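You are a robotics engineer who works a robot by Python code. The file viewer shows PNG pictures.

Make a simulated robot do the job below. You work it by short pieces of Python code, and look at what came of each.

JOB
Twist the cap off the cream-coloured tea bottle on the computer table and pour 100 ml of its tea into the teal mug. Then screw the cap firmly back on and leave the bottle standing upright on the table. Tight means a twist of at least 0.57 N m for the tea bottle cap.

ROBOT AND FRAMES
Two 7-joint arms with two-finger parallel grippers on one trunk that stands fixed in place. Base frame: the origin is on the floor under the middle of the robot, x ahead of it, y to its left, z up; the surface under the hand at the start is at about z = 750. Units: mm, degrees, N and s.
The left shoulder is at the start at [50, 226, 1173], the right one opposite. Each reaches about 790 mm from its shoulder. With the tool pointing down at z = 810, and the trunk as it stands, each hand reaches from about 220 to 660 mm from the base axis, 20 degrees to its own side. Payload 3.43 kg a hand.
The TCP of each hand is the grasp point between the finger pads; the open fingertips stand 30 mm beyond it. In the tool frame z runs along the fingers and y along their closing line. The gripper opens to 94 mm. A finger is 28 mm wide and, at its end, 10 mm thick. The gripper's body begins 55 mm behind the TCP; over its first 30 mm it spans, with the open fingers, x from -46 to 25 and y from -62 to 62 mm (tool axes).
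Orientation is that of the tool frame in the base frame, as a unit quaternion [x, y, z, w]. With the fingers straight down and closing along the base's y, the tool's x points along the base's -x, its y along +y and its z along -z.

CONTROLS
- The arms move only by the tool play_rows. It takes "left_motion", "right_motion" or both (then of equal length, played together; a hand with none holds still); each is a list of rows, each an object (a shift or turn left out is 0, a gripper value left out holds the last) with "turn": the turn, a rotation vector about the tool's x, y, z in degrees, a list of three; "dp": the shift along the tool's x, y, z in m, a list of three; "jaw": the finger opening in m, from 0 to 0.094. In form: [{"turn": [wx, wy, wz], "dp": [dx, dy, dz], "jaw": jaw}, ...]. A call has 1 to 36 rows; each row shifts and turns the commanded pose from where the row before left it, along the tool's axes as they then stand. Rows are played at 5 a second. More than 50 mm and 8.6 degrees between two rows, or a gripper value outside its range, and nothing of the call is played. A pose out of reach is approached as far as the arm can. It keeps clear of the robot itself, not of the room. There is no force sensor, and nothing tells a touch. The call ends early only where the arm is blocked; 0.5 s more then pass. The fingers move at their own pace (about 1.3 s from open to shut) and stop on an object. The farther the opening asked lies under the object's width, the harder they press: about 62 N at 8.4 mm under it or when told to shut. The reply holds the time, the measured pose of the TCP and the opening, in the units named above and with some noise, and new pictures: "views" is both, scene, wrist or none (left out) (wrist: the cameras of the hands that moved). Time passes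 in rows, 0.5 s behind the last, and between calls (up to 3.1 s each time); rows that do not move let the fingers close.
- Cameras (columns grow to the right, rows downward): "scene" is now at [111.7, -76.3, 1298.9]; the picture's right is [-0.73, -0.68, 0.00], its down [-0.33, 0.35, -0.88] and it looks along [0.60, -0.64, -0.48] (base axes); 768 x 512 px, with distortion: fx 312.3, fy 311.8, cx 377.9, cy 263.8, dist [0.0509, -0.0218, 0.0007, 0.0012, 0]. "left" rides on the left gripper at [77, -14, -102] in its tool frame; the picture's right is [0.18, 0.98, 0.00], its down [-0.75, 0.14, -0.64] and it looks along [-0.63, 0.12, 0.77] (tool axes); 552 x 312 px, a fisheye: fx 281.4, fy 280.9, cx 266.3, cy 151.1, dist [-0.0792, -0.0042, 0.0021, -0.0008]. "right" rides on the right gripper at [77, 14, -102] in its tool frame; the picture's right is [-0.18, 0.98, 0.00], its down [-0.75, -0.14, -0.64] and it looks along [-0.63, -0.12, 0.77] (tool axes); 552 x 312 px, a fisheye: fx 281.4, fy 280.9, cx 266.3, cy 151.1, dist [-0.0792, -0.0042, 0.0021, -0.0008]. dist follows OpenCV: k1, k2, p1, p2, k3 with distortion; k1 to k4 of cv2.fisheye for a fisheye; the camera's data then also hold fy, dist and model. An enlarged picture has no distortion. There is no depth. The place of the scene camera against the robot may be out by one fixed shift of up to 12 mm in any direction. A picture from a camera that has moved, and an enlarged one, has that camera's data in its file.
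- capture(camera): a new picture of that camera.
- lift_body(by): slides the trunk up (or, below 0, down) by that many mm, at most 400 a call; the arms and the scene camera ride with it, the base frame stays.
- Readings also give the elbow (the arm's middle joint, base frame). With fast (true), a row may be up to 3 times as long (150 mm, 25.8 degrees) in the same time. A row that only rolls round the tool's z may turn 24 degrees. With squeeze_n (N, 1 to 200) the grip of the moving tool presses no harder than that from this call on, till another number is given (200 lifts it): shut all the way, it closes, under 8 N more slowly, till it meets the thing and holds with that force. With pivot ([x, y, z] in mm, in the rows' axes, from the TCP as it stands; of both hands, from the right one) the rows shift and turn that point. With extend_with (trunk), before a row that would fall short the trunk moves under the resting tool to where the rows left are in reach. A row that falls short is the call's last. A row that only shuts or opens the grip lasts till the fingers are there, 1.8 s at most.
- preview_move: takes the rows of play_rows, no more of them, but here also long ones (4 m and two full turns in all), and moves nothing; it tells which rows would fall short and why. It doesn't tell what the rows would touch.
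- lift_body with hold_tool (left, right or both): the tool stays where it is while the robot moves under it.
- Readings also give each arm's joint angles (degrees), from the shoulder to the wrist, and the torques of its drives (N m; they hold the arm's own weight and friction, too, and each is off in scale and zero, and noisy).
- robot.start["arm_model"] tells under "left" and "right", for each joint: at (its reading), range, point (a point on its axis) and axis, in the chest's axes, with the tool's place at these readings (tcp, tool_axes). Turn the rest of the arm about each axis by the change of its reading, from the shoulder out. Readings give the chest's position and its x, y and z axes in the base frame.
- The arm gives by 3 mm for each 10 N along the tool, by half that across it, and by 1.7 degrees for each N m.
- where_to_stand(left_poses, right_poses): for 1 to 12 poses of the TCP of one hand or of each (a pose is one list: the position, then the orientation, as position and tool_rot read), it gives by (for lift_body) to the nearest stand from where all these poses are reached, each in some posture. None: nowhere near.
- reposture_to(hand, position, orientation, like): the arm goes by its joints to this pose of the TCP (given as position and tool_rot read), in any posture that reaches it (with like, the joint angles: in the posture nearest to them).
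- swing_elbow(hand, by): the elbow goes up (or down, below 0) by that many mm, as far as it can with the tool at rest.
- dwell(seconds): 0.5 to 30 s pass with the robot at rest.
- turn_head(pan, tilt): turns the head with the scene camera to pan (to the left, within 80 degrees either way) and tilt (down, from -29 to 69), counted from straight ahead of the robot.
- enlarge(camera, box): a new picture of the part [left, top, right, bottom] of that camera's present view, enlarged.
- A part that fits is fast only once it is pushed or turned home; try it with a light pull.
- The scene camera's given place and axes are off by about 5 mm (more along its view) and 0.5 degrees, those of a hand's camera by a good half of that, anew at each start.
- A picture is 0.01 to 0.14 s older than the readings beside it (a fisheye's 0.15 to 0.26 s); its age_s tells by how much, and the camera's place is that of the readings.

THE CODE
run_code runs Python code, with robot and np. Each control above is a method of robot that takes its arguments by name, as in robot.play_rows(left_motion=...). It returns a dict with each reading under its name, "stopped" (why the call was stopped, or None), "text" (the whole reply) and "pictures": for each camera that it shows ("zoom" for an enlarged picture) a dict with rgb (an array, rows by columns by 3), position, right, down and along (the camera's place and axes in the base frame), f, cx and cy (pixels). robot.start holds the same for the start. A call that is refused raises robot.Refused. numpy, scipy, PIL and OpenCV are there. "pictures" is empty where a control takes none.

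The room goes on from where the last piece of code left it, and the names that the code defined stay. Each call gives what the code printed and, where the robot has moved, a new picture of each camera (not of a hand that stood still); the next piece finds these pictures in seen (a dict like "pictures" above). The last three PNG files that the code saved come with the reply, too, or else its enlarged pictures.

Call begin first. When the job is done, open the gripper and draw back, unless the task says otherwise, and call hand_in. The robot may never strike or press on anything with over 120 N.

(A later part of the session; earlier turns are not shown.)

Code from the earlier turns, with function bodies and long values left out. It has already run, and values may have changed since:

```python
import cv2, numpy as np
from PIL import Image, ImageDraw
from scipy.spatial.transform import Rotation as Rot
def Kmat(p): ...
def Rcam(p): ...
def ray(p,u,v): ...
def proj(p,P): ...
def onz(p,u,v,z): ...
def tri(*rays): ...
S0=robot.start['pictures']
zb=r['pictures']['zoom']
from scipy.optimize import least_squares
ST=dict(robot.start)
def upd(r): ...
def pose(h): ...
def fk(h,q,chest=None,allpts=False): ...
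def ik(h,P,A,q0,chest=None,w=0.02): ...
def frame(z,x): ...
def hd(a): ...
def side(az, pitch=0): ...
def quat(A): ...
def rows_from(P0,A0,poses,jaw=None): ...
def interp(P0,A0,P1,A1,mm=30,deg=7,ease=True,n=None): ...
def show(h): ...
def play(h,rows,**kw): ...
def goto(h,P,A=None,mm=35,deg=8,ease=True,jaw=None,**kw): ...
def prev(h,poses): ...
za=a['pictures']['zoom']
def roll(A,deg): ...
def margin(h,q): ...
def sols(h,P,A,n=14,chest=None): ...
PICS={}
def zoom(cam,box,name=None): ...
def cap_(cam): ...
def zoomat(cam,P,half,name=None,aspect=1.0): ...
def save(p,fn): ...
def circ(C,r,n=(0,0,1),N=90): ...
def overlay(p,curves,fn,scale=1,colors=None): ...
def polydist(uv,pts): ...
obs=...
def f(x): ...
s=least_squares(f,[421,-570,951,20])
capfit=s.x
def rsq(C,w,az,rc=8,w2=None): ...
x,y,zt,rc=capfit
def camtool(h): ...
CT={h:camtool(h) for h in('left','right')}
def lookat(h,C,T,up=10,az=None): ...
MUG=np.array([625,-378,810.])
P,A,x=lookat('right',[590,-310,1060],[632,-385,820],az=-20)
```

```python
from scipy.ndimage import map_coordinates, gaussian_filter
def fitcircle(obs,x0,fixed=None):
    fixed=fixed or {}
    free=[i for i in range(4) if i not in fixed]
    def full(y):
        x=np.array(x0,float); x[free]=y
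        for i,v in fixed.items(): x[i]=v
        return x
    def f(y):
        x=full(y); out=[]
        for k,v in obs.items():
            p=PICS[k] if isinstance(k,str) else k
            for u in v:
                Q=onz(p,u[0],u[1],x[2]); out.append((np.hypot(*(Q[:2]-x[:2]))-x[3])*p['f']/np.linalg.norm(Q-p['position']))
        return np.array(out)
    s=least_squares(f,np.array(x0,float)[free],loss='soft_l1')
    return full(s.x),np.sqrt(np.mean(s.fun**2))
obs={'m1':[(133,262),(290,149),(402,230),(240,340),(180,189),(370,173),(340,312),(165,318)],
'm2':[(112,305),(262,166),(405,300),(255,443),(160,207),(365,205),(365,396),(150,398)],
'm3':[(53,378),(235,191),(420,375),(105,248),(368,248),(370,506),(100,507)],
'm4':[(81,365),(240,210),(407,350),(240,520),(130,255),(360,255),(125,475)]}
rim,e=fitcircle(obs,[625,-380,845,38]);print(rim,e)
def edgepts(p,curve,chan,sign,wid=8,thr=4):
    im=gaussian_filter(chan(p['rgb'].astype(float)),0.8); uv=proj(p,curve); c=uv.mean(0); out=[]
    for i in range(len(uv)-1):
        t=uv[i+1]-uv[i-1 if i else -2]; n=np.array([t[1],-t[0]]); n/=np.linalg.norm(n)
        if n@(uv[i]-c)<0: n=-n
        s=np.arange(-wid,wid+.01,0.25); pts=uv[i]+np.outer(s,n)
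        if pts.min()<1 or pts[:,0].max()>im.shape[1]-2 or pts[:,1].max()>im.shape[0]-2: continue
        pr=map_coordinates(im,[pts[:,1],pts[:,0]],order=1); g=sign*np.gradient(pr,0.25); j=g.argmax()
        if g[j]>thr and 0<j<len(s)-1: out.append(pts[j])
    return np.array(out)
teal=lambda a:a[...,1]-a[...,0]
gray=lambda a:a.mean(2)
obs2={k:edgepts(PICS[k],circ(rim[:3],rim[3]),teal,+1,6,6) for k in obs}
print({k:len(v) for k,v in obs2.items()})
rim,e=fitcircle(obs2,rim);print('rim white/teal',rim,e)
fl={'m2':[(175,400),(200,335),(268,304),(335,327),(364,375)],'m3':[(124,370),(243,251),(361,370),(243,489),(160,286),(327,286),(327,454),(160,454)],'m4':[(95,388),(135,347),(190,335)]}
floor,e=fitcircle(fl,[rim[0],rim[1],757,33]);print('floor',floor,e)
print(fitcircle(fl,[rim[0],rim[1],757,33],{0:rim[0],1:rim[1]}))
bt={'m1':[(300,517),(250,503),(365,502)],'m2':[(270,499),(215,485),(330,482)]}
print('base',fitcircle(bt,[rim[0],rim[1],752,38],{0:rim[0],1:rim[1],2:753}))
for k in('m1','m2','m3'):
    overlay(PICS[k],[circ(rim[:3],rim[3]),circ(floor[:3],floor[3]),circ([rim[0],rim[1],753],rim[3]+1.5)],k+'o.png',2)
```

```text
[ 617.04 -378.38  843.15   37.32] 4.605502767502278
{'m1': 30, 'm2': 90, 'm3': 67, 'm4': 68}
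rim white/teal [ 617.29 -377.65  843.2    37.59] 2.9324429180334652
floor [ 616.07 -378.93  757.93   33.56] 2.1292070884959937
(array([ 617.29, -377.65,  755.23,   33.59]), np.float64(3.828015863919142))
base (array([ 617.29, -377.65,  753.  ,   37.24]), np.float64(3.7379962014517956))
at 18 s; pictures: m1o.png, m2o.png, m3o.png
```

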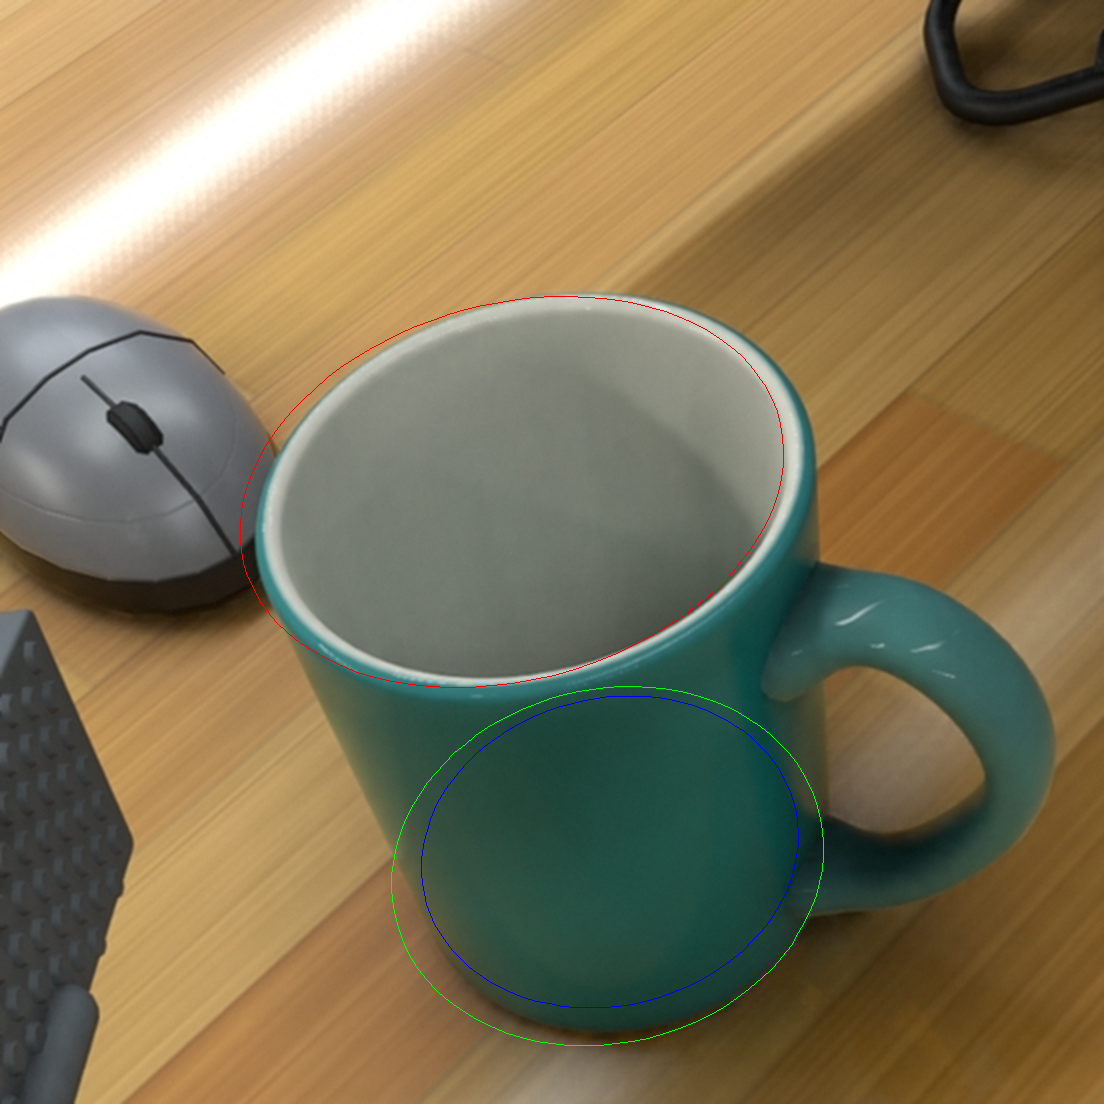

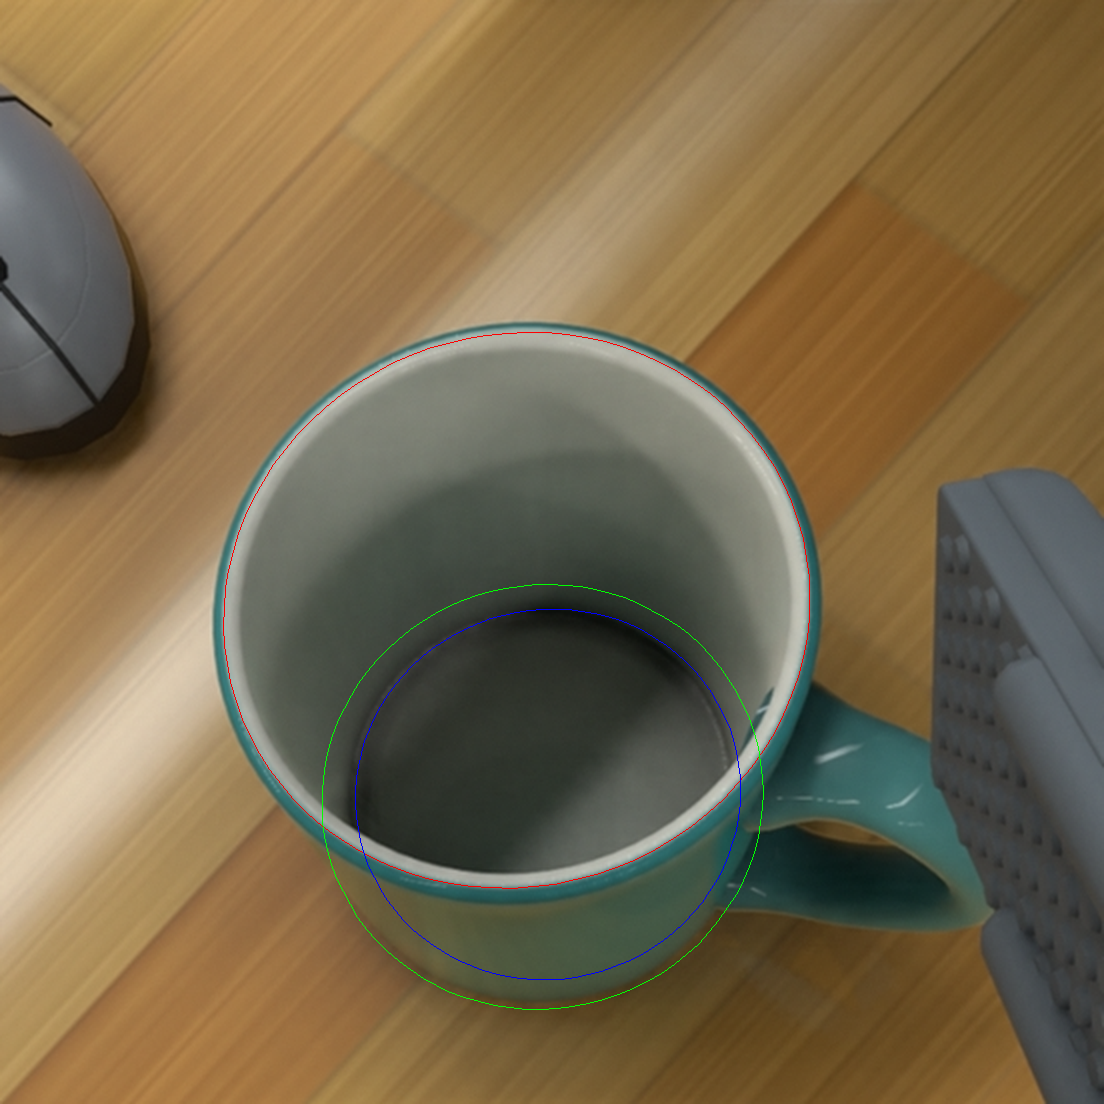

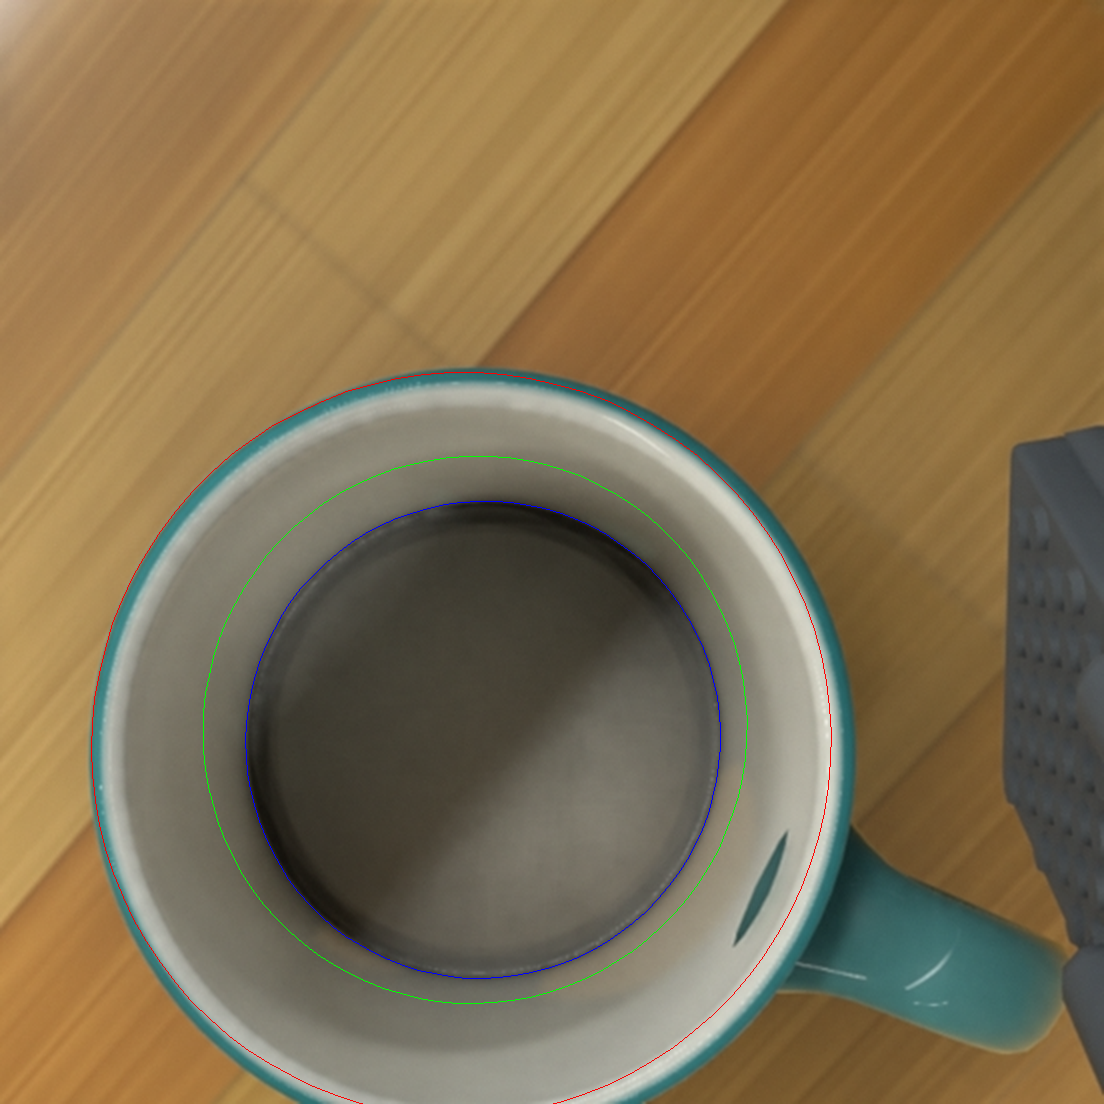

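```python
def adj(p,w,t=(0,0,0)):
    q=dict(p); Rn=Rcam(p)@Rot.from_rotvec(np.radians(w)).as_matrix()
    q['right'],q['down'],q['along']=Rn.T; q['position']=np.array(p['position'])+np.array(t); return q
def onzv(p,uv,z):
    uv=np.atleast_2d(np.array(uv,float)); d=np.c_[(uv[:,0]-p['cx'])/p['f'],(uv[:,1]-p['cy'])/p.get('fy',p['f']),np.ones(len(uv))]@Rcam(p).T
    o=np.array(p['position']); return o+d*((z-o[2])/d[:,2])[:,None]
def cres(p,uv,C,r):
    Q=onzv(p,uv,C[2]); return (np.hypot(*(Q[:,:2]-np.array(C[:2])).T)-r)*p['f']/np.linalg.norm(Q-p['position'],axis=1)
keys=['m1','m2','m3','m4']
E={}
for k in keys:
    c,e=fitcircle({k:obs[k]},rim,{2:rim[2]}); E[k]=edgepts(PICS[k],circ(c[:3],c[3]),teal,+1,4,6)
def unpack(x): return {k:adj(PICS[k],x[6+6*i:9+6*i],x[9+6*i:12+6*i]) for i,k in enumerate(keys)}
def f(x):
    ps=unpack(x); out=[]
    for k in keys:
        out.append(cres(ps[k],E[k],x[:3],x[3])*0.7)
        if k in fl: out.append(cres(ps[k],fl[k],[x[0],x[1],x[2]-x[4]],x[5]))
    out.append(x[6:]/np.tile([.25,.25,.25,.8,.8,.8],4))
    return np.concatenate(out)
s=least_squares(f,np.r_[rim,85,33.6,np.zeros(24)],loss='soft_l1');mx=s.x
print(mx[:6],np.sqrt(np.mean(s.fun**2)));print(mx[6:].reshape(4,6))
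print('sd',np.sqrt(np.diag(np.linalg.inv(s.jac.T@s.jac)))[:6])
ps=unpack(mx)
# radial brightness profile in the top view
p=ps['m3']; im=gray(p['rgb'].astype(float))
for z,rs in((mx[2]-1.5,np.arange(33,41,0.4)),(mx[2]-mx[4],np.arange(28,37,0.5))):
    print([(round(r_,1),int(np.nanmean(map_coordinates(im,proj(p,circ([mx[0],mx[1],z],r_))[:,::-1].T,order=1,cval=np.nan)))) for r_ in rs])
for k in('m1','m2'):
    overlay(ps[k],[circ(mx[:3],mx[3]),circ(mx[:3]-[0,0,mx[4]],mx[5]),circ([mx[0],mx[1],752],36.5),circ(mx[:3]-[0,0,2],39.2),circ(mx[:3]-[0,0,2],35.3)],k+'o.png',2)
```

```text
[ 616.92 -377.41  845.4    37.24   88.03   33.42] 0.40859772981460507
[[ 0.07 -0.48 -0.16 -0.94  0.95  2.35]
 [-0.04 -0.04  0.01  0.51  0.04 -0.29]
 [ 0.08 -0.43 -0.04  0.41 -0.43 -0.69]
 [ 0.07  0.1   0.02 -0.19 -0.3   0.04]]
sd [0.75 0.6  2.01 0.32 1.64 0.39]
[(np.float64(33.0), 136), (np.float64(33.4), 140), (np.float64(33.8), 141), (np.float64(34.2), 142), (np.float64(34.6), 144), (np.float64(35.0), 148), (np.float64(35.4), 165), (np.float64(35.8), 177), (np.float64(36.2), 184), (np.float64(36.6), 186), (np.float64(37.0), 176), (np.float64(37.4), 150), (np.float64(37.8), 110), (np.float64(38.2), 93), (np.float64(38.6), 89), (np.float64(39.0), 101), (np.float64(39.4), 101), (np.float64(39.8), 101), (np.float64(40.2), 102), (np.float64(40.6), 103)]
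[(np.float64(28.0), 73), (np.float64(28.5), 73), (np.float64(29.0), 72), (np.float64(29.5), 68), (np.float64(30.0), 64), (np.float64(30.5), 61), (np.float64(31.0), 59), (np.float64(31.5), 57), (np.float64(32.0), 59), (np.float64(32.5), 62), (np.float64(33.0), 59), (np.float64(33.5), 65), (np.float64(34.0), 81), (np.float64(34.5), 90), (np.float64(35.0), 96), (np.float64(35.5), 100), (np.float64(36.0), 102), (np.float64(36.5), 105)]
at 18 s; pictures: m1o.png, m2o.png
```

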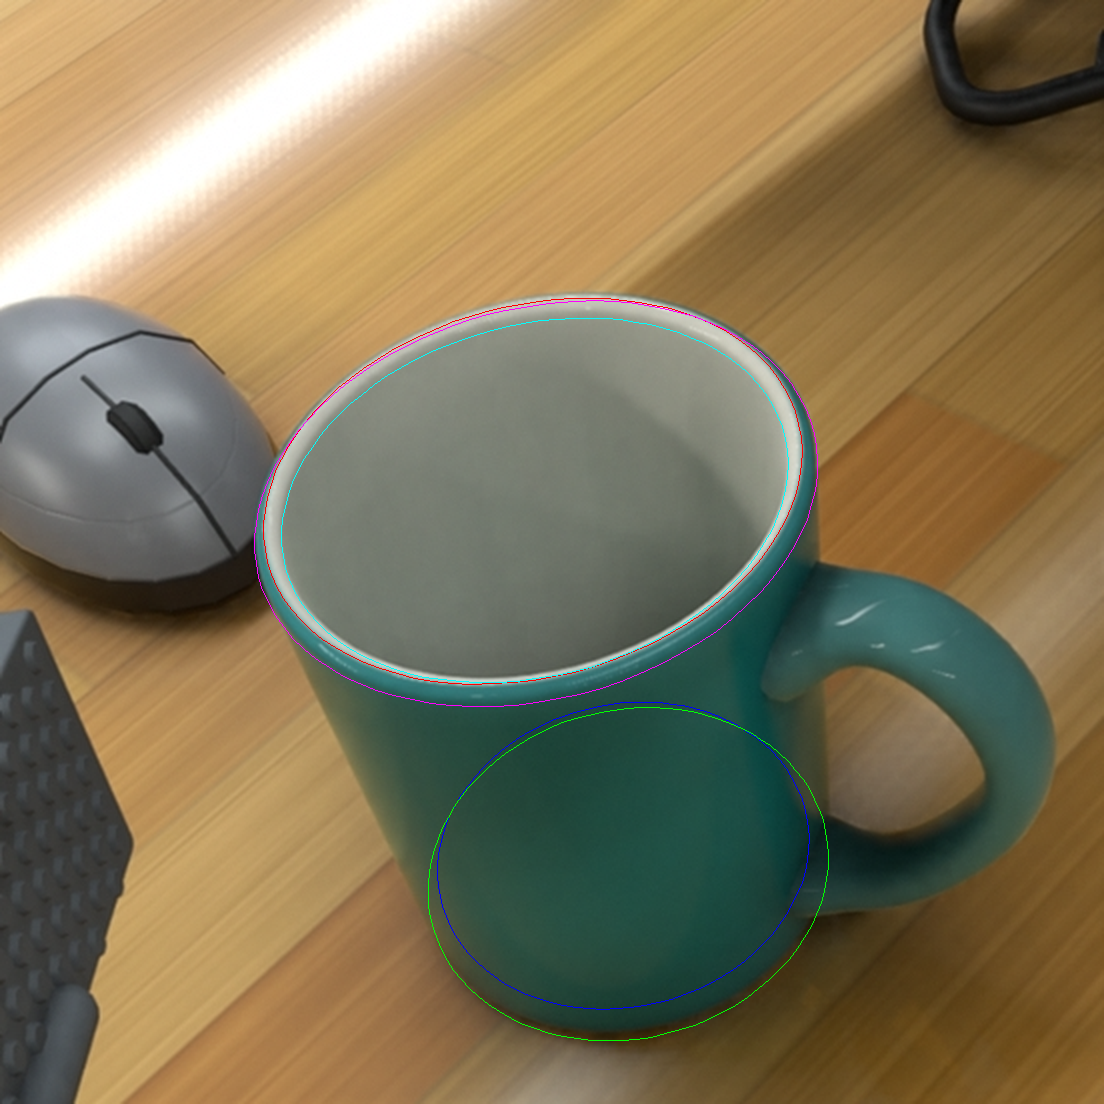

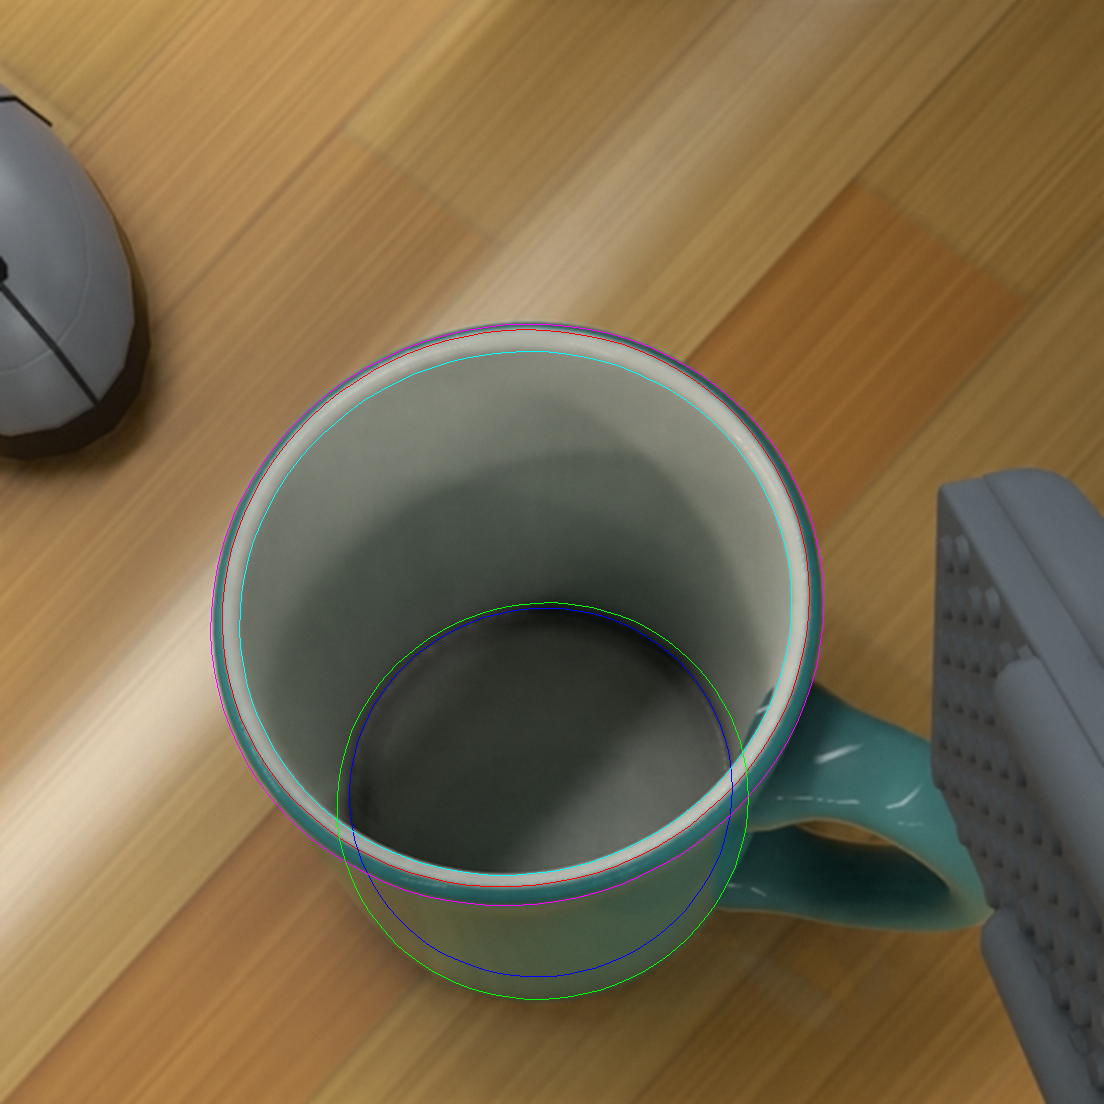

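```python
MC=mx[:3].copy()
print('handle tip',onz(ps['m3'],530,497,812), onz(ps['m2'],492,460,812))
goto('right',[520,-380,950],side(0,25)); show('right')
goto('right',[300,-480,1000],side(-8,10)); show('right')
AZ=-14.5; BC=np.array([419.5,-584,0.])
goto('right',BC-hd(AZ)*125+[0,0,950],side(AZ,0)); robot.dwell(seconds=0.5)
z=zoomat('right',BC+[0,0,900],85,'b4')
goto('right',BC-hd(AZ)*95+[0,0,855],side(AZ,0)); robot.dwell(seconds=0.5); show('right')
z=zoomat('right',BC+[0,0,820],110,'b5')
for k in('b4','b5'):
    overlay(PICS[k],[circ(BC+[0,0,936],22),circ(BC+[0,0,919],22),rsq(BC+[0,0,753],60,AZ),rsq(BC+[0,0,898],60,AZ)],k+'o.png',2)
```

```text
handle tip [ 585.56 -443.24  812.  ] [ 578.03 -438.49  812.  ]
  err [-0.5 -2.2 -0.7] deg 0.54
right t 19.3 P [ 519.5 -382.2  949.3] z [ 0.9   0.   -0.43] x [ 0.43 -0.    0.9 ] gap 94.0 
   q [59.5, 80.4, -84.6, 112.6, 0.6, -32.0, -91.3] tau [7.61, 4.29, 5.79, 1.06, -0.44, -0.09, -0.02] elbow [113.2, -524.2, 1136.3] chest 1173.3
  err [ 0.1  1.9 -0.2] deg 0.52
right t 22.1 P [ 300.1 -478.1  999.8] z [ 0.98 -0.14 -0.17] x [ 0.17 -0.02  0.99] gap 94.0 
   q [58.5, 123.4, -110.5, 133.0, -75.1, -41.3, -26.0] tau [-0.61, 5.12, 3.65, 1.15, -0.29, -0.99, 0.0] elbow [-85.4, -490.2, 1248.9] chest 1174.4
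  err [0.82 0.   0.1 ] deg 0.54
  err [-1.93  1.41 -0.5 ] deg 0.26
right t 25.5 P [ 325.6 -558.8  854.5] z [ 0.97 -0.25 -0.  ] x [ 0. -0.  1.] gap 94.0 
   q [55.2, 86.8, -130.7, 94.7, -71.4, -78.1, -10.4] tau [3.03, 7.54, 2.21, 0.34, -0.11, -0.95, -0.04] elbow [70.9, -530.5, 1142.1] chest 1170.2
at 26 s; pictures: scene, right, b4o.png, b5o.png
```

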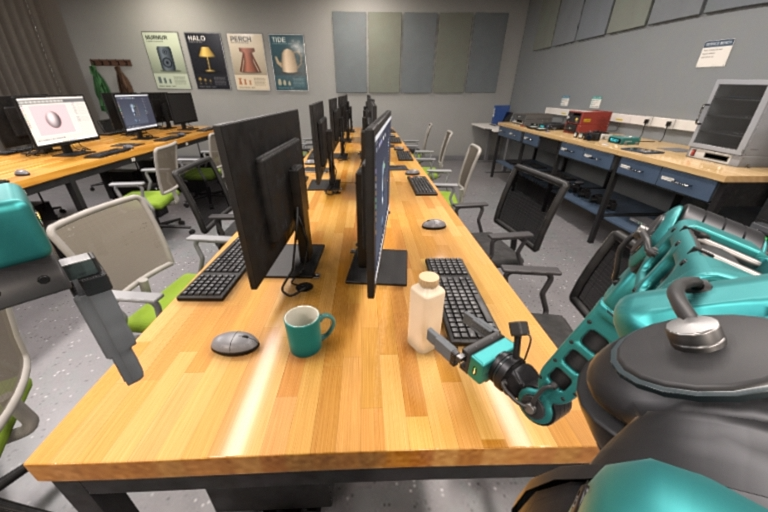

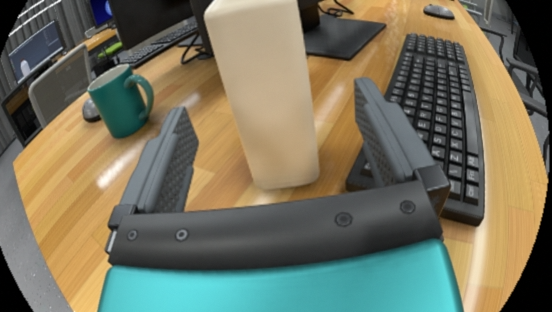

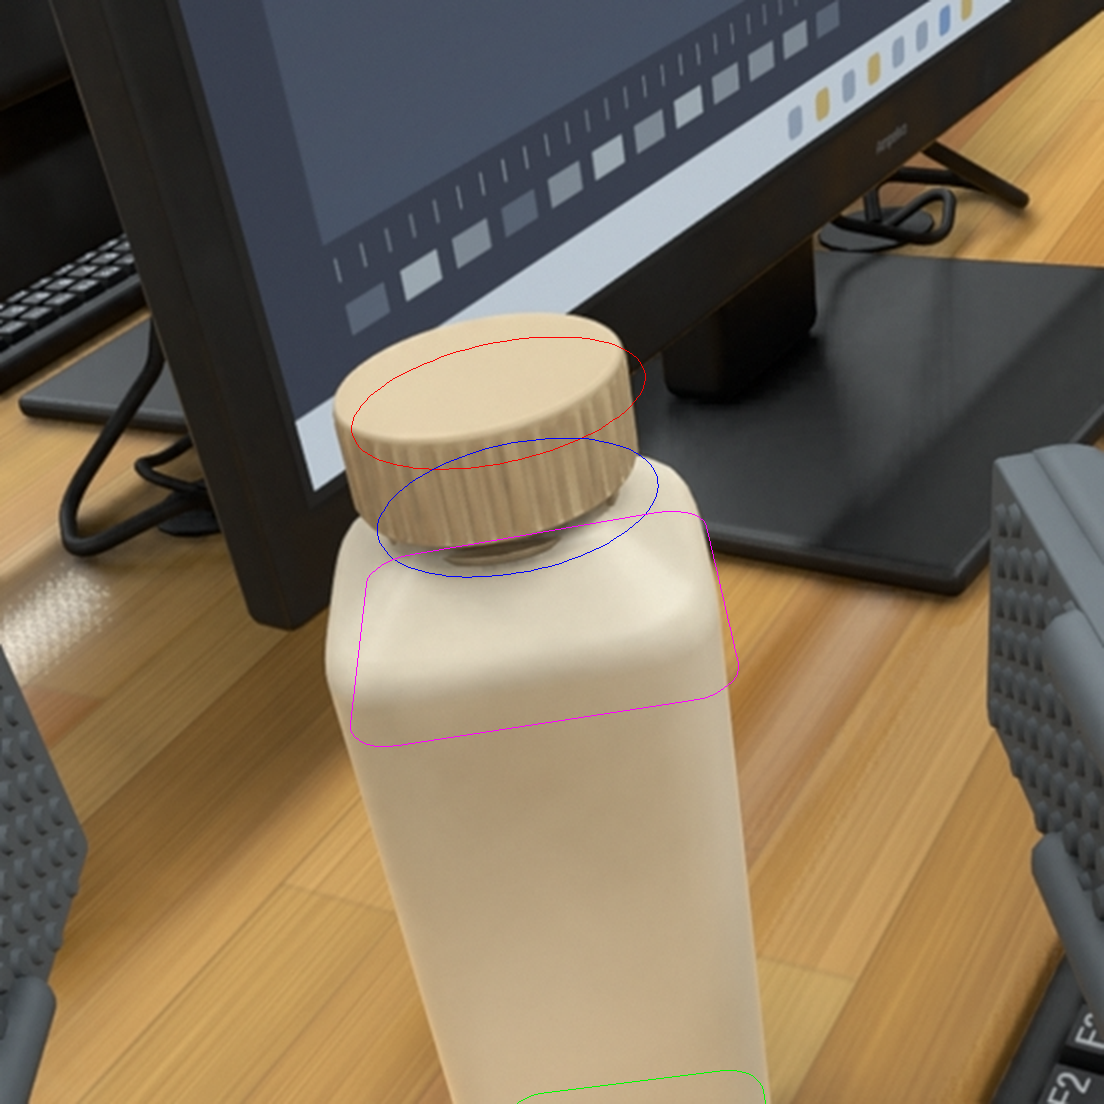

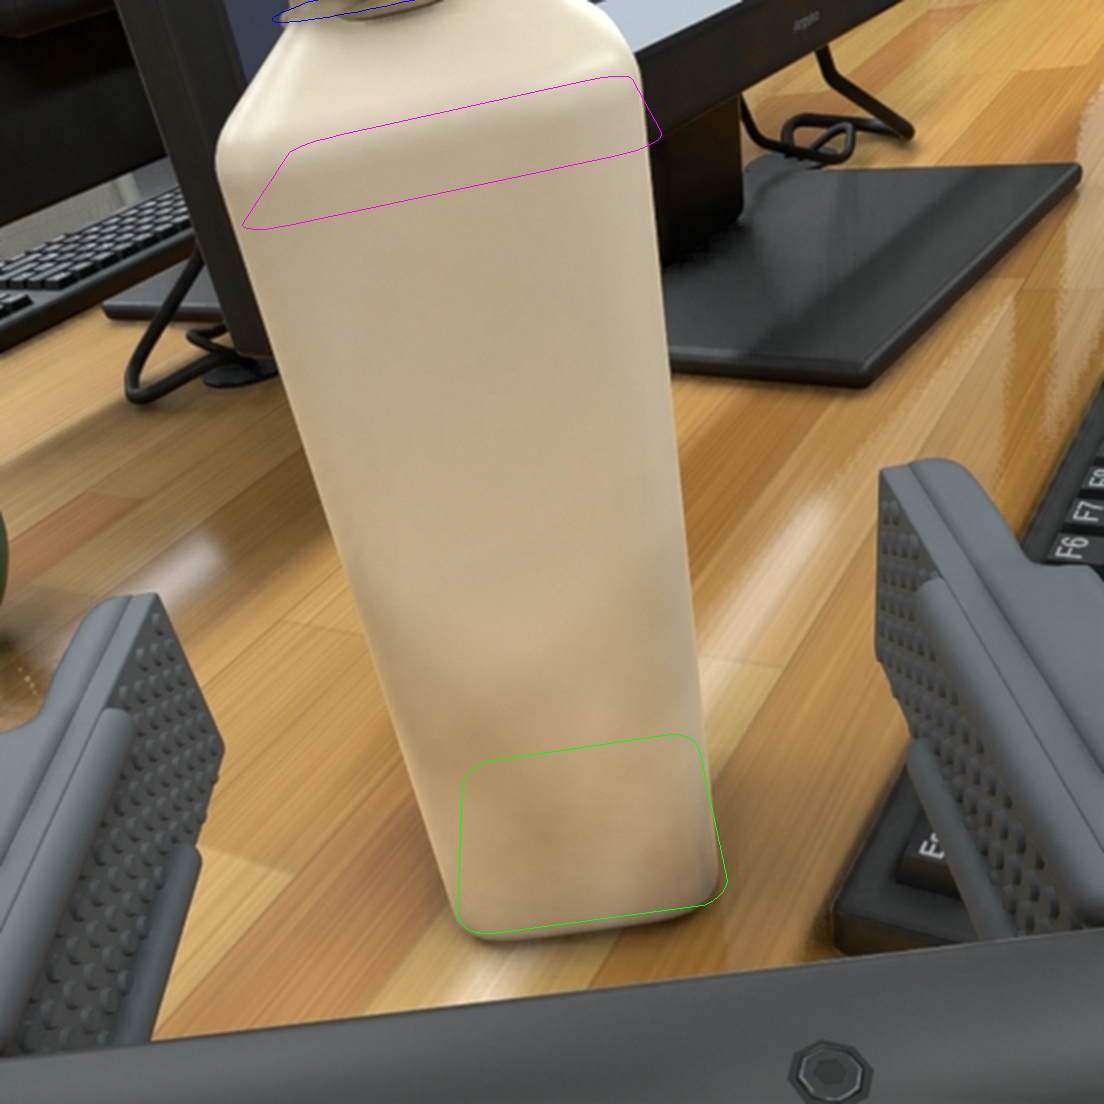

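```python
PICS['zb']=zb; PICS['za']=za
capobs={'b1':obs_b1 if 'obs_b1' in globals() else [(196,180),(275,114),(346,170),(268,238),(220,131),(325,130),(325,217),(215,220)],
'b2':[(215,163),(328,139),(270,130),(270,170),(300,127),(240,173)],
'b4':[(167,208),(313,177),(275,157),(220,165),(205,221),(265,210),(183,183)],
'zb':[(338,117),(424,120),(380,97),(383,140)]}
sil={'b1':[(200,325),(230,405),(255,465),(383,300),(383,400),(383,455)],
'b3':[(196,60),(240,240),(281,388),(386,30),(398,200),(408,370)],
'b5':[(112,95),(172,290),(222,440),(323,60),(342,250),(357,400)],
'b4':[(168,355),(222,540),(361,320),(383,530)],
'zb':[(301,190),(290,370),(446,200),(424,390)]}
bot={'b1':[(280,489),(320,486),(360,482)],'b3':[(310,416),(350,413),(390,407)],'b5':[(250,470),(290,467),(335,460)],'zb':[(310,422),(335,439),(375,440),(405,425)]}
from scipy.spatial import ConvexHull
def hull(uv): h=ConvexHull(uv).vertices; return uv[np.r_[h,h[0]]]
ks=['b1','b2','b3','b4','b5','zb']
def unp(x): return {k:adj(PICS[k],x[8+6*i:11+6*i],x[11+6*i:14+6*i]) for i,k in enumerate(ks)}
def f(x):
    ps=unp(x); out=[]; C=np.array([x[0],x[1],0])
    for k,v in capobs.items(): out.append(polydist(proj(ps[k],circ(x[:3],x[3])),np.array(v,float)))
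    body=np.vstack([rsq(C+[0,0,x[7]+4],x[4],x[5],x[6]),rsq(C+[0,0,x[7]],x[4]-6,x[5],x[6]-2),rsq(C+[0,0,903],x[4],x[5],x[6])])
    for k in sil: out.append(polydist(hull(proj(ps[k],body)),np.array(sil[k]+bot.get(k,[]),float)))
    out.append(x[8:]/np.r_[np.tile([.3,.3,.3,1,1,1],5),[.6,.6,.6,6,6,6]])
    out.append([(x[7]-750)/3,(x[6]-9)/4])
    return np.concatenate(out)
s=least_squares(f,np.r_[418,-581,939,22,60,-15,9,750,np.zeros(36)],loss='soft_l1',max_nfev=60);bx=s.x
print(bx[:8],np.sqrt(np.mean(s.fun**2)));print(bx[8:].reshape(6,6))
P,A=pose('right'); p=PICS['b5']
for uv in[(79,297),(112,373),(440,234),(437,327)]:
    o,d=ray(p,*uv); o=A.T@(o-P); d=A.T@d; print(uv,o+d*(30-o[2])/d[2])
```

```text
[ 417.38 -581.95  942.48   21.53   59.63  -14.25   11.07  748.86] 0.9601415010319454
[[ 0.16 -0.4   0.13 -0.16 -0.15 -0.34]
 [ 0.13 -0.17  0.03  1.05  0.06  4.23]
 [-0.01 -0.03 -0.27  0.19  0.48  0.09]
 [ 0.27 -0.05  0.11 -0.35 -0.17  0.27]
 [-0.01 -0.13  0.23 -0.35 -0.1   0.41]
 [ 0.06  0.73  0.3  -3.88 -2.98 -7.1 ]]
(79, 297) [ 11.14 -43.83  30.  ]
(112, 373) [-14.79 -43.85  30.  ]
(440, 234) [11.67 49.44 30.  ]
(437, 327) [-15.82  49.39  30.  ]
at 26 s; pictures: none, as the robot has not moved
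```

```python
AZ=-14.3; BC=np.array([418.1,-579.4,0.]); GZ=857
def settle(h,P,A,n=2,tol=0.8):
    for i in range(n):
        P0,A0=pose(h)
        if np.linalg.norm(P0-P)<tol and np.degrees(Rot.from_matrix(A0.T@A).magnitude())<0.4: break
        play(h,rows_from(P0,A0,[(np.array(P,float),A)]))
def meas(h,n=4):
    Ps=[];Qs=[]
    for i in range(n):
        upd(robot.dwell(seconds=0.5)); Ps.append(ST[h+'_position']); Qs.append(ST[h+'_tool_rot'])
    return np.mean(Ps,0),Rot.from_quat(Qs).mean().as_matrix(),np.std(Ps,0)
goto('right',BC-hd(AZ)*50+[0,0,GZ],side(AZ),mm=20)
goto('right',BC+[0,0,GZ],side(AZ),mm=15)
print(meas('right')); show('right')
z=zoomat('scene',BC+[0,0,850],55,'g0',1.5)
```

```text
err [ 1.05  0.75 -0.5 ] deg 0.48
  err [-0.3 -2.   0.4] deg 0.42
(array([ 417.5 , -581.48,  857.4 ]), array([[-0.  , -0.25,  0.97],
       [-0.01, -0.97, -0.25],
       [ 1.  , -0.01,  0.  ]]), array([0.07, 0.04, 0.  ]))
right t 30.8 P [ 417.5 -581.5  857.4] z [ 0.97 -0.25  0.  ] x [-0.   -0.01  1.  ] gap 94.0 
   q [57.0, 80.1, -121.0, 83.0, -68.3, -65.0, -8.3] tau [4.93, 6.72, 3.19, -0.54, -0.13, -1.04, 0.0] elbow [101.9, -522.4, 1122.9] chest 1166.5
at 31 s; pictures: scene, right, 057_zoom.png
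```

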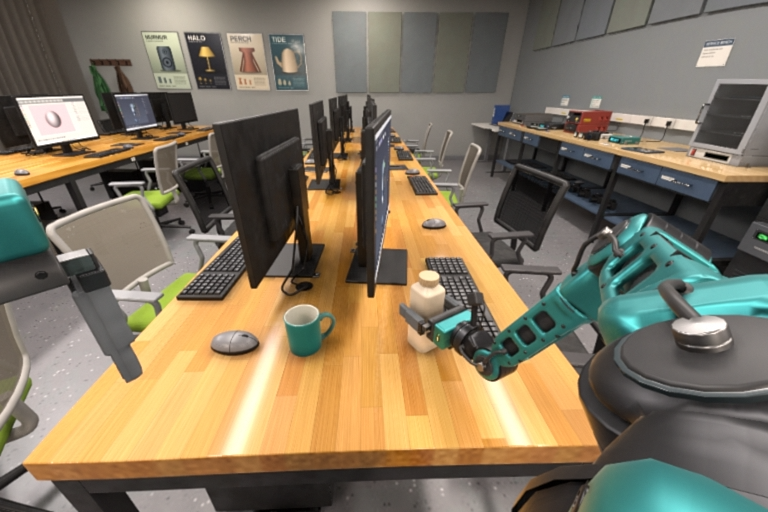

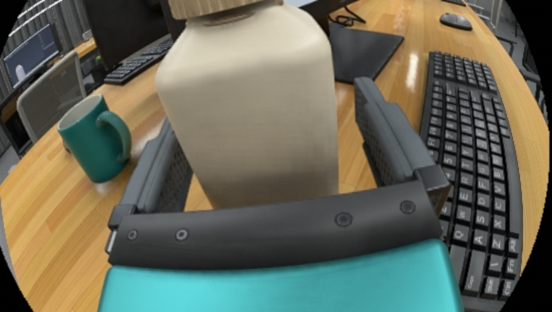

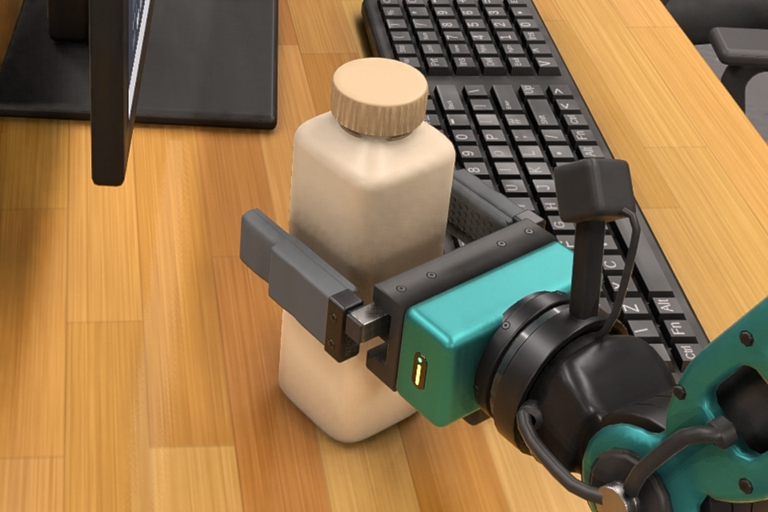

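```python
def jaw(h,g,n=1,**kw):
    r=play(h,[{'jaw':g}]+[{}]*(n-1),**kw); return r
def taus(h,n=6):
    T=[]
    for i in range(n):
        upd(robot.dwell(seconds=0.5)); T.append(ST[h+'_joint torques'])
    return np.mean(T,0),np.std(T,0)
settle('right',BC+[0,0,GZ],side(AZ)); show('right')
print(taus('right'))
jaw('right',0.068); 
jaw('right',0.0,squeeze_n=12); show('right')
jaw('right',0.0,3,squeeze_n=55); show('right')
GRASP=pose('right'); QG=list(ST['right_joint angles'])
PICS['grasp_r']=cap_('right')
z=zoomat('scene',BC+[0,0,850],55,'g1',1.5)
goto('right',GRASP[0]+[0,0,40],GRASP[1],mm=12); show('right'); print(taus('right'))
z=zoomat('scene',BC+[0,0,880],55,'g2',1.5)
```

```text
right t 32.0 P [ 418.8 -579.3  857.6] z [ 0.97 -0.26  0.01] x [-0.01  0.    1.  ] gap 94.0 
   q [56.7, 79.7, -120.8, 83.0, -67.6, -65.6, -9.0] tau [4.59, 6.68, 3.35, -0.72, -0.08, -1.12, 0.03] elbow [104.4, -520.8, 1120.5] chest 1166.5
(array([ 5.01,  6.94,  3.19, -0.53, -0.14, -1.04,  0.  ]), array([0.03, 0.07, 0.01, 0.03, 0.01, 0.  , 0.  ]))
right t 36.6 P [ 418.9 -578.8  857.8] z [ 0.97 -0.25  0.01] x [-0.01  0.    1.  ] gap 66.2 
   q [56.7, 79.7, -120.8, 83.1, -67.7, -65.6, -9.2] tau [5.09, 7.29, 3.19, -0.66, -0.05, -1.06, 0.05] elbow [104.4, -520.8, 1120.5] chest 1166.5
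right t 37.3 P [ 418.3 -579.2  856.9] z [ 0.97 -0.26  0.01] x [-0.01  0.    1.  ] gap 66.0 
   q [56.7, 79.7, -120.8, 83.1, -67.6, -65.7, -9.3] tau [5.1, 7.17, 3.18, -0.64, -0.05, -1.03, -0.01] elbow [104.4, -520.8, 1120.5] chest 1166.5
  err [ 0.8 -0.4 -1.7] deg 0.3
right t 38.8 P [ 419.1 -579.6  895.2] z [ 0.97 -0.25  0.  ] x [-0.  0.  1.] gap 66.1 
   q [60.4, 87.0, -117.5, 90.6, -69.5, -59.6, -12.9] tau [4.87, 6.54, 4.4, -0.06, -0.32, -1.36, -0.02] elbow [75.6, -526.5, 1140.4] chest 1166.5
(array([ 5.78,  6.85,  5.14, -0.47, -0.33, -1.73,  0.01]), array([0.09, 0.19, 0.16, 0.13, 0.04, 0.1 , 0.02]))
at 42 s; pictures: scene, right, 072_zoom.png, 081_zoom.png
```

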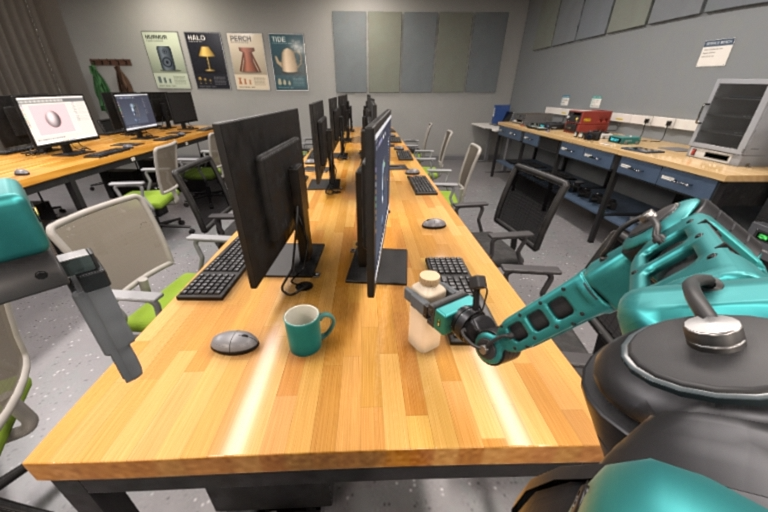

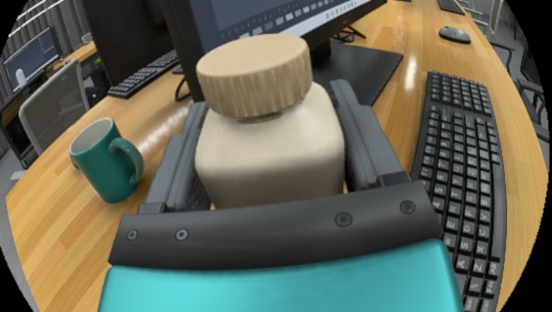

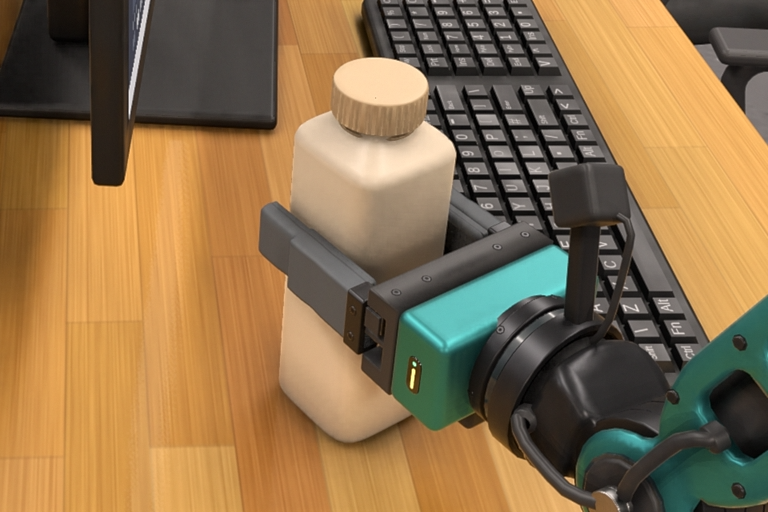

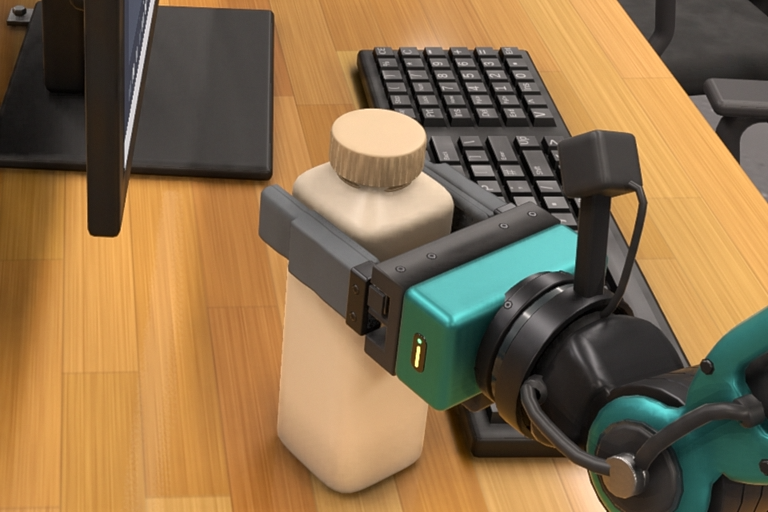

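```python
for i in range(3):
    r=upd(robot.dwell(seconds=0.5)); show('right')
print(r['text'])
z=zoom('right',[130,20,430,230],'g3')
z=zoomat('scene',BC+[0,0,860],45,'g4',1.5)
```

```text
right t 42.3 P [ 419.7 -581.2  895.5] z [ 0.97 -0.25  0.  ] x [-0.  0.  1.] gap 66.1 
   q [60.5, 87.0, -117.4, 90.4, -69.5, -59.5, -12.8] tau [5.87, 6.92, 5.2, -0.35, -0.36, -1.79, 0.02] elbow [74.3, -529.0, 1140.2] chest 1166.5
right t 42.8 P [ 419.7 -581.2  895.5] z [ 0.97 -0.26  0.01] x [-0.01  0.    1.  ] gap 66.1 
   q [60.5, 87.0, -117.4, 90.4, -69.5, -59.5, -12.8] tau [5.83, 6.89, 5.24, -0.42, -0.37, -1.78, 0.02] elbow [74.3, -529.0, 1140.2] chest 1166.5
right t 43.4 P [ 419.7 -581.2  895.5] z [ 0.97 -0.25  0.01] x [-0.01  0.    1.  ] gap 66.1 
   q [60.5, 87.0, -117.4, 90.4, -69.5, -59.5, -12.8] tau [5.88, 6.99, 5.25, -0.42, -0.36, -1.77, 0.0] elbow [74.3, -529.0, 1140.2] chest 1166.5
t: 43.4
left_position: [346.5, -23.6, 1145.5]
left_tool_rot: [-0.002, 1.0, 0.001, 0.0]
left_finger_gap: 94.1
left_joint angles: [112.9, 11.5, -82.7, 98.2, -65.9, 97.9, -90.1]
left_joint torques: [13.63, 1.44, 4.88, -2.79, 0.01, 0.09, -0.02]
left_elbow: [326.9, 268.6, 1288.0]
right_position: [419.7, -581.2, 895.5]
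right_tool_rot: [0.699, -0.09, 0.703, 0.091]
right_finger_gap: 66.1
right_joint angles: [60.5, 87.0, -117.4, 90.4, -69.5, -59.5, -12.8]
right_joint torques: [5.88, 6.99, 5.25, -0.42, -0.36, -1.77, 0.0]
right_elbow: [74.3, -529.0, 1140.2]
trunk travel left (down, up): [-197.0, 69.0]
chest position: [0.0, -0.5, 1166.5]
chest axes: [[1.0, 0.0, -0.0003], [0.0, 1.0, 0.0004], [0.0003, -0.0004, 1.0]]
head pan, tilt: [-46.8, 28.6]
at 43 s; pictures: scene, 086_zoom.png, 088_zoom.png
```

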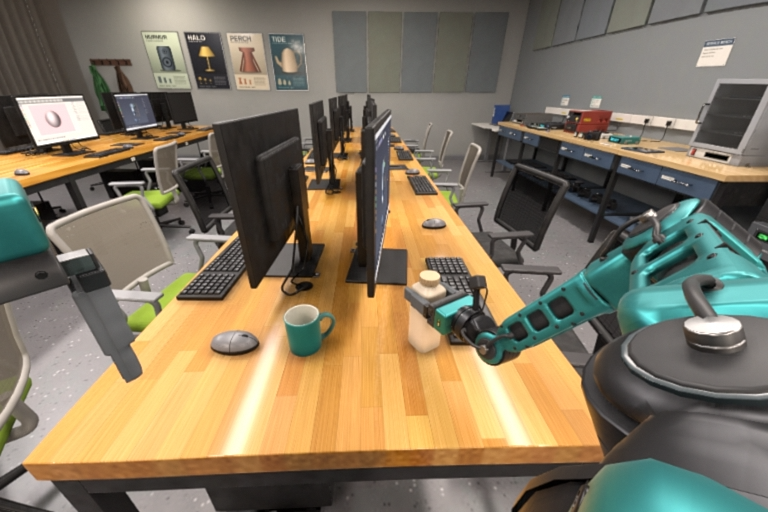

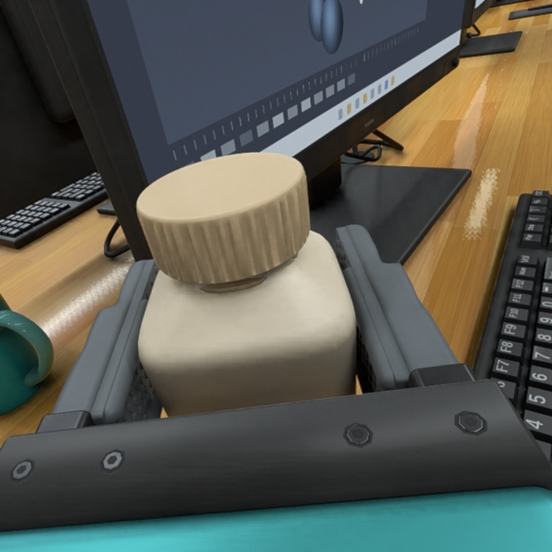

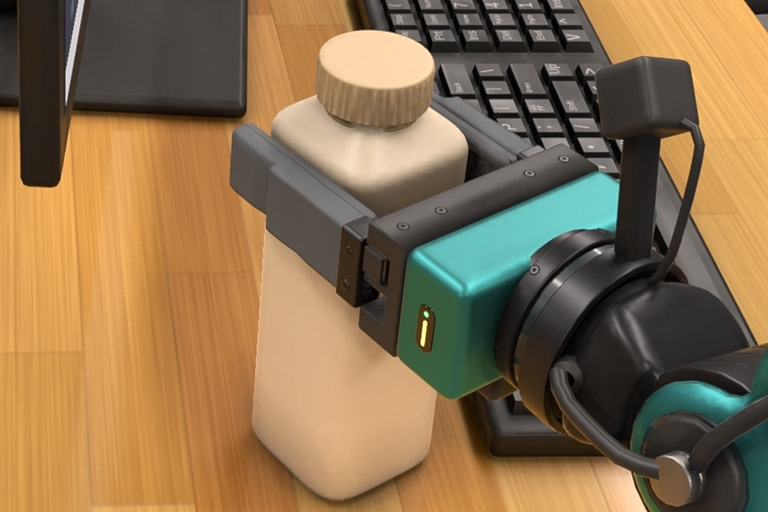

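```python
jaw('right',0.09,2,squeeze_n=200); show('right')
GZ=860
goto('right',BC+[0,0,GZ],side(AZ),mm=12); settle('right',BC+[0,0,GZ],side(AZ)); show('right')
r=jaw('right',0.0,1,squeeze_n=200); print(r['text'].split('\n')[0:1]); show('right')
for i in range(3):
    upd(robot.dwell(seconds=0.5)); print(ST['right_finger_gap'])
z=zoom('right',[130,20,430,230],'g3')
z=zoomat('scene',BC+[0,0,860],45,'g4',1.5)
```

```text
right t 44.8 P [ 420.2 -580.4  897.6] z [ 0.97 -0.25  0.  ] x [-0.  0.  1.] gap 90.5 
   q [60.5, 87.1, -117.4, 90.5, -69.6, -59.4, -12.8] tau [4.26, 5.96, 3.8, -0.1, -0.19, -1.0, -0.01] elbow [72.5, -527.4, 1144.1] chest 1166.5
  err [-0.8 -0.7 -1.2] deg 0.42
right t 47.1 P [ 418.9 -580.5  857.9] z [ 0.97 -0.25 -0.  ] x [ 0. -0.  1.] gap 90.5 
   q [55.7, 80.5, -118.9, 83.8, -68.1, -64.4, -9.3] tau [4.58, 7.26, 3.27, -0.53, -0.09, -1.09, -0.02] elbow [101.0, -523.0, 1122.0] chest 1166.5
['t: 48.3']
right t 48.3 P [ 418.9 -579.8  858.3] z [ 0.97 -0.25 -0.  ] x [ 0. -0.  1.] gap 66.3 
   q [55.6, 80.6, -118.9, 83.8, -68.2, -64.5, -9.3] tau [4.92, 7.2, 3.17, -0.52, -0.13, -1.03, 0.02] elbow [101.0, -523.0, 1122.0] chest 1166.5
66.3
66.3
66.3
at 50 s; pictures: scene, right, 098_zoom.png, 100_zoom.png
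```

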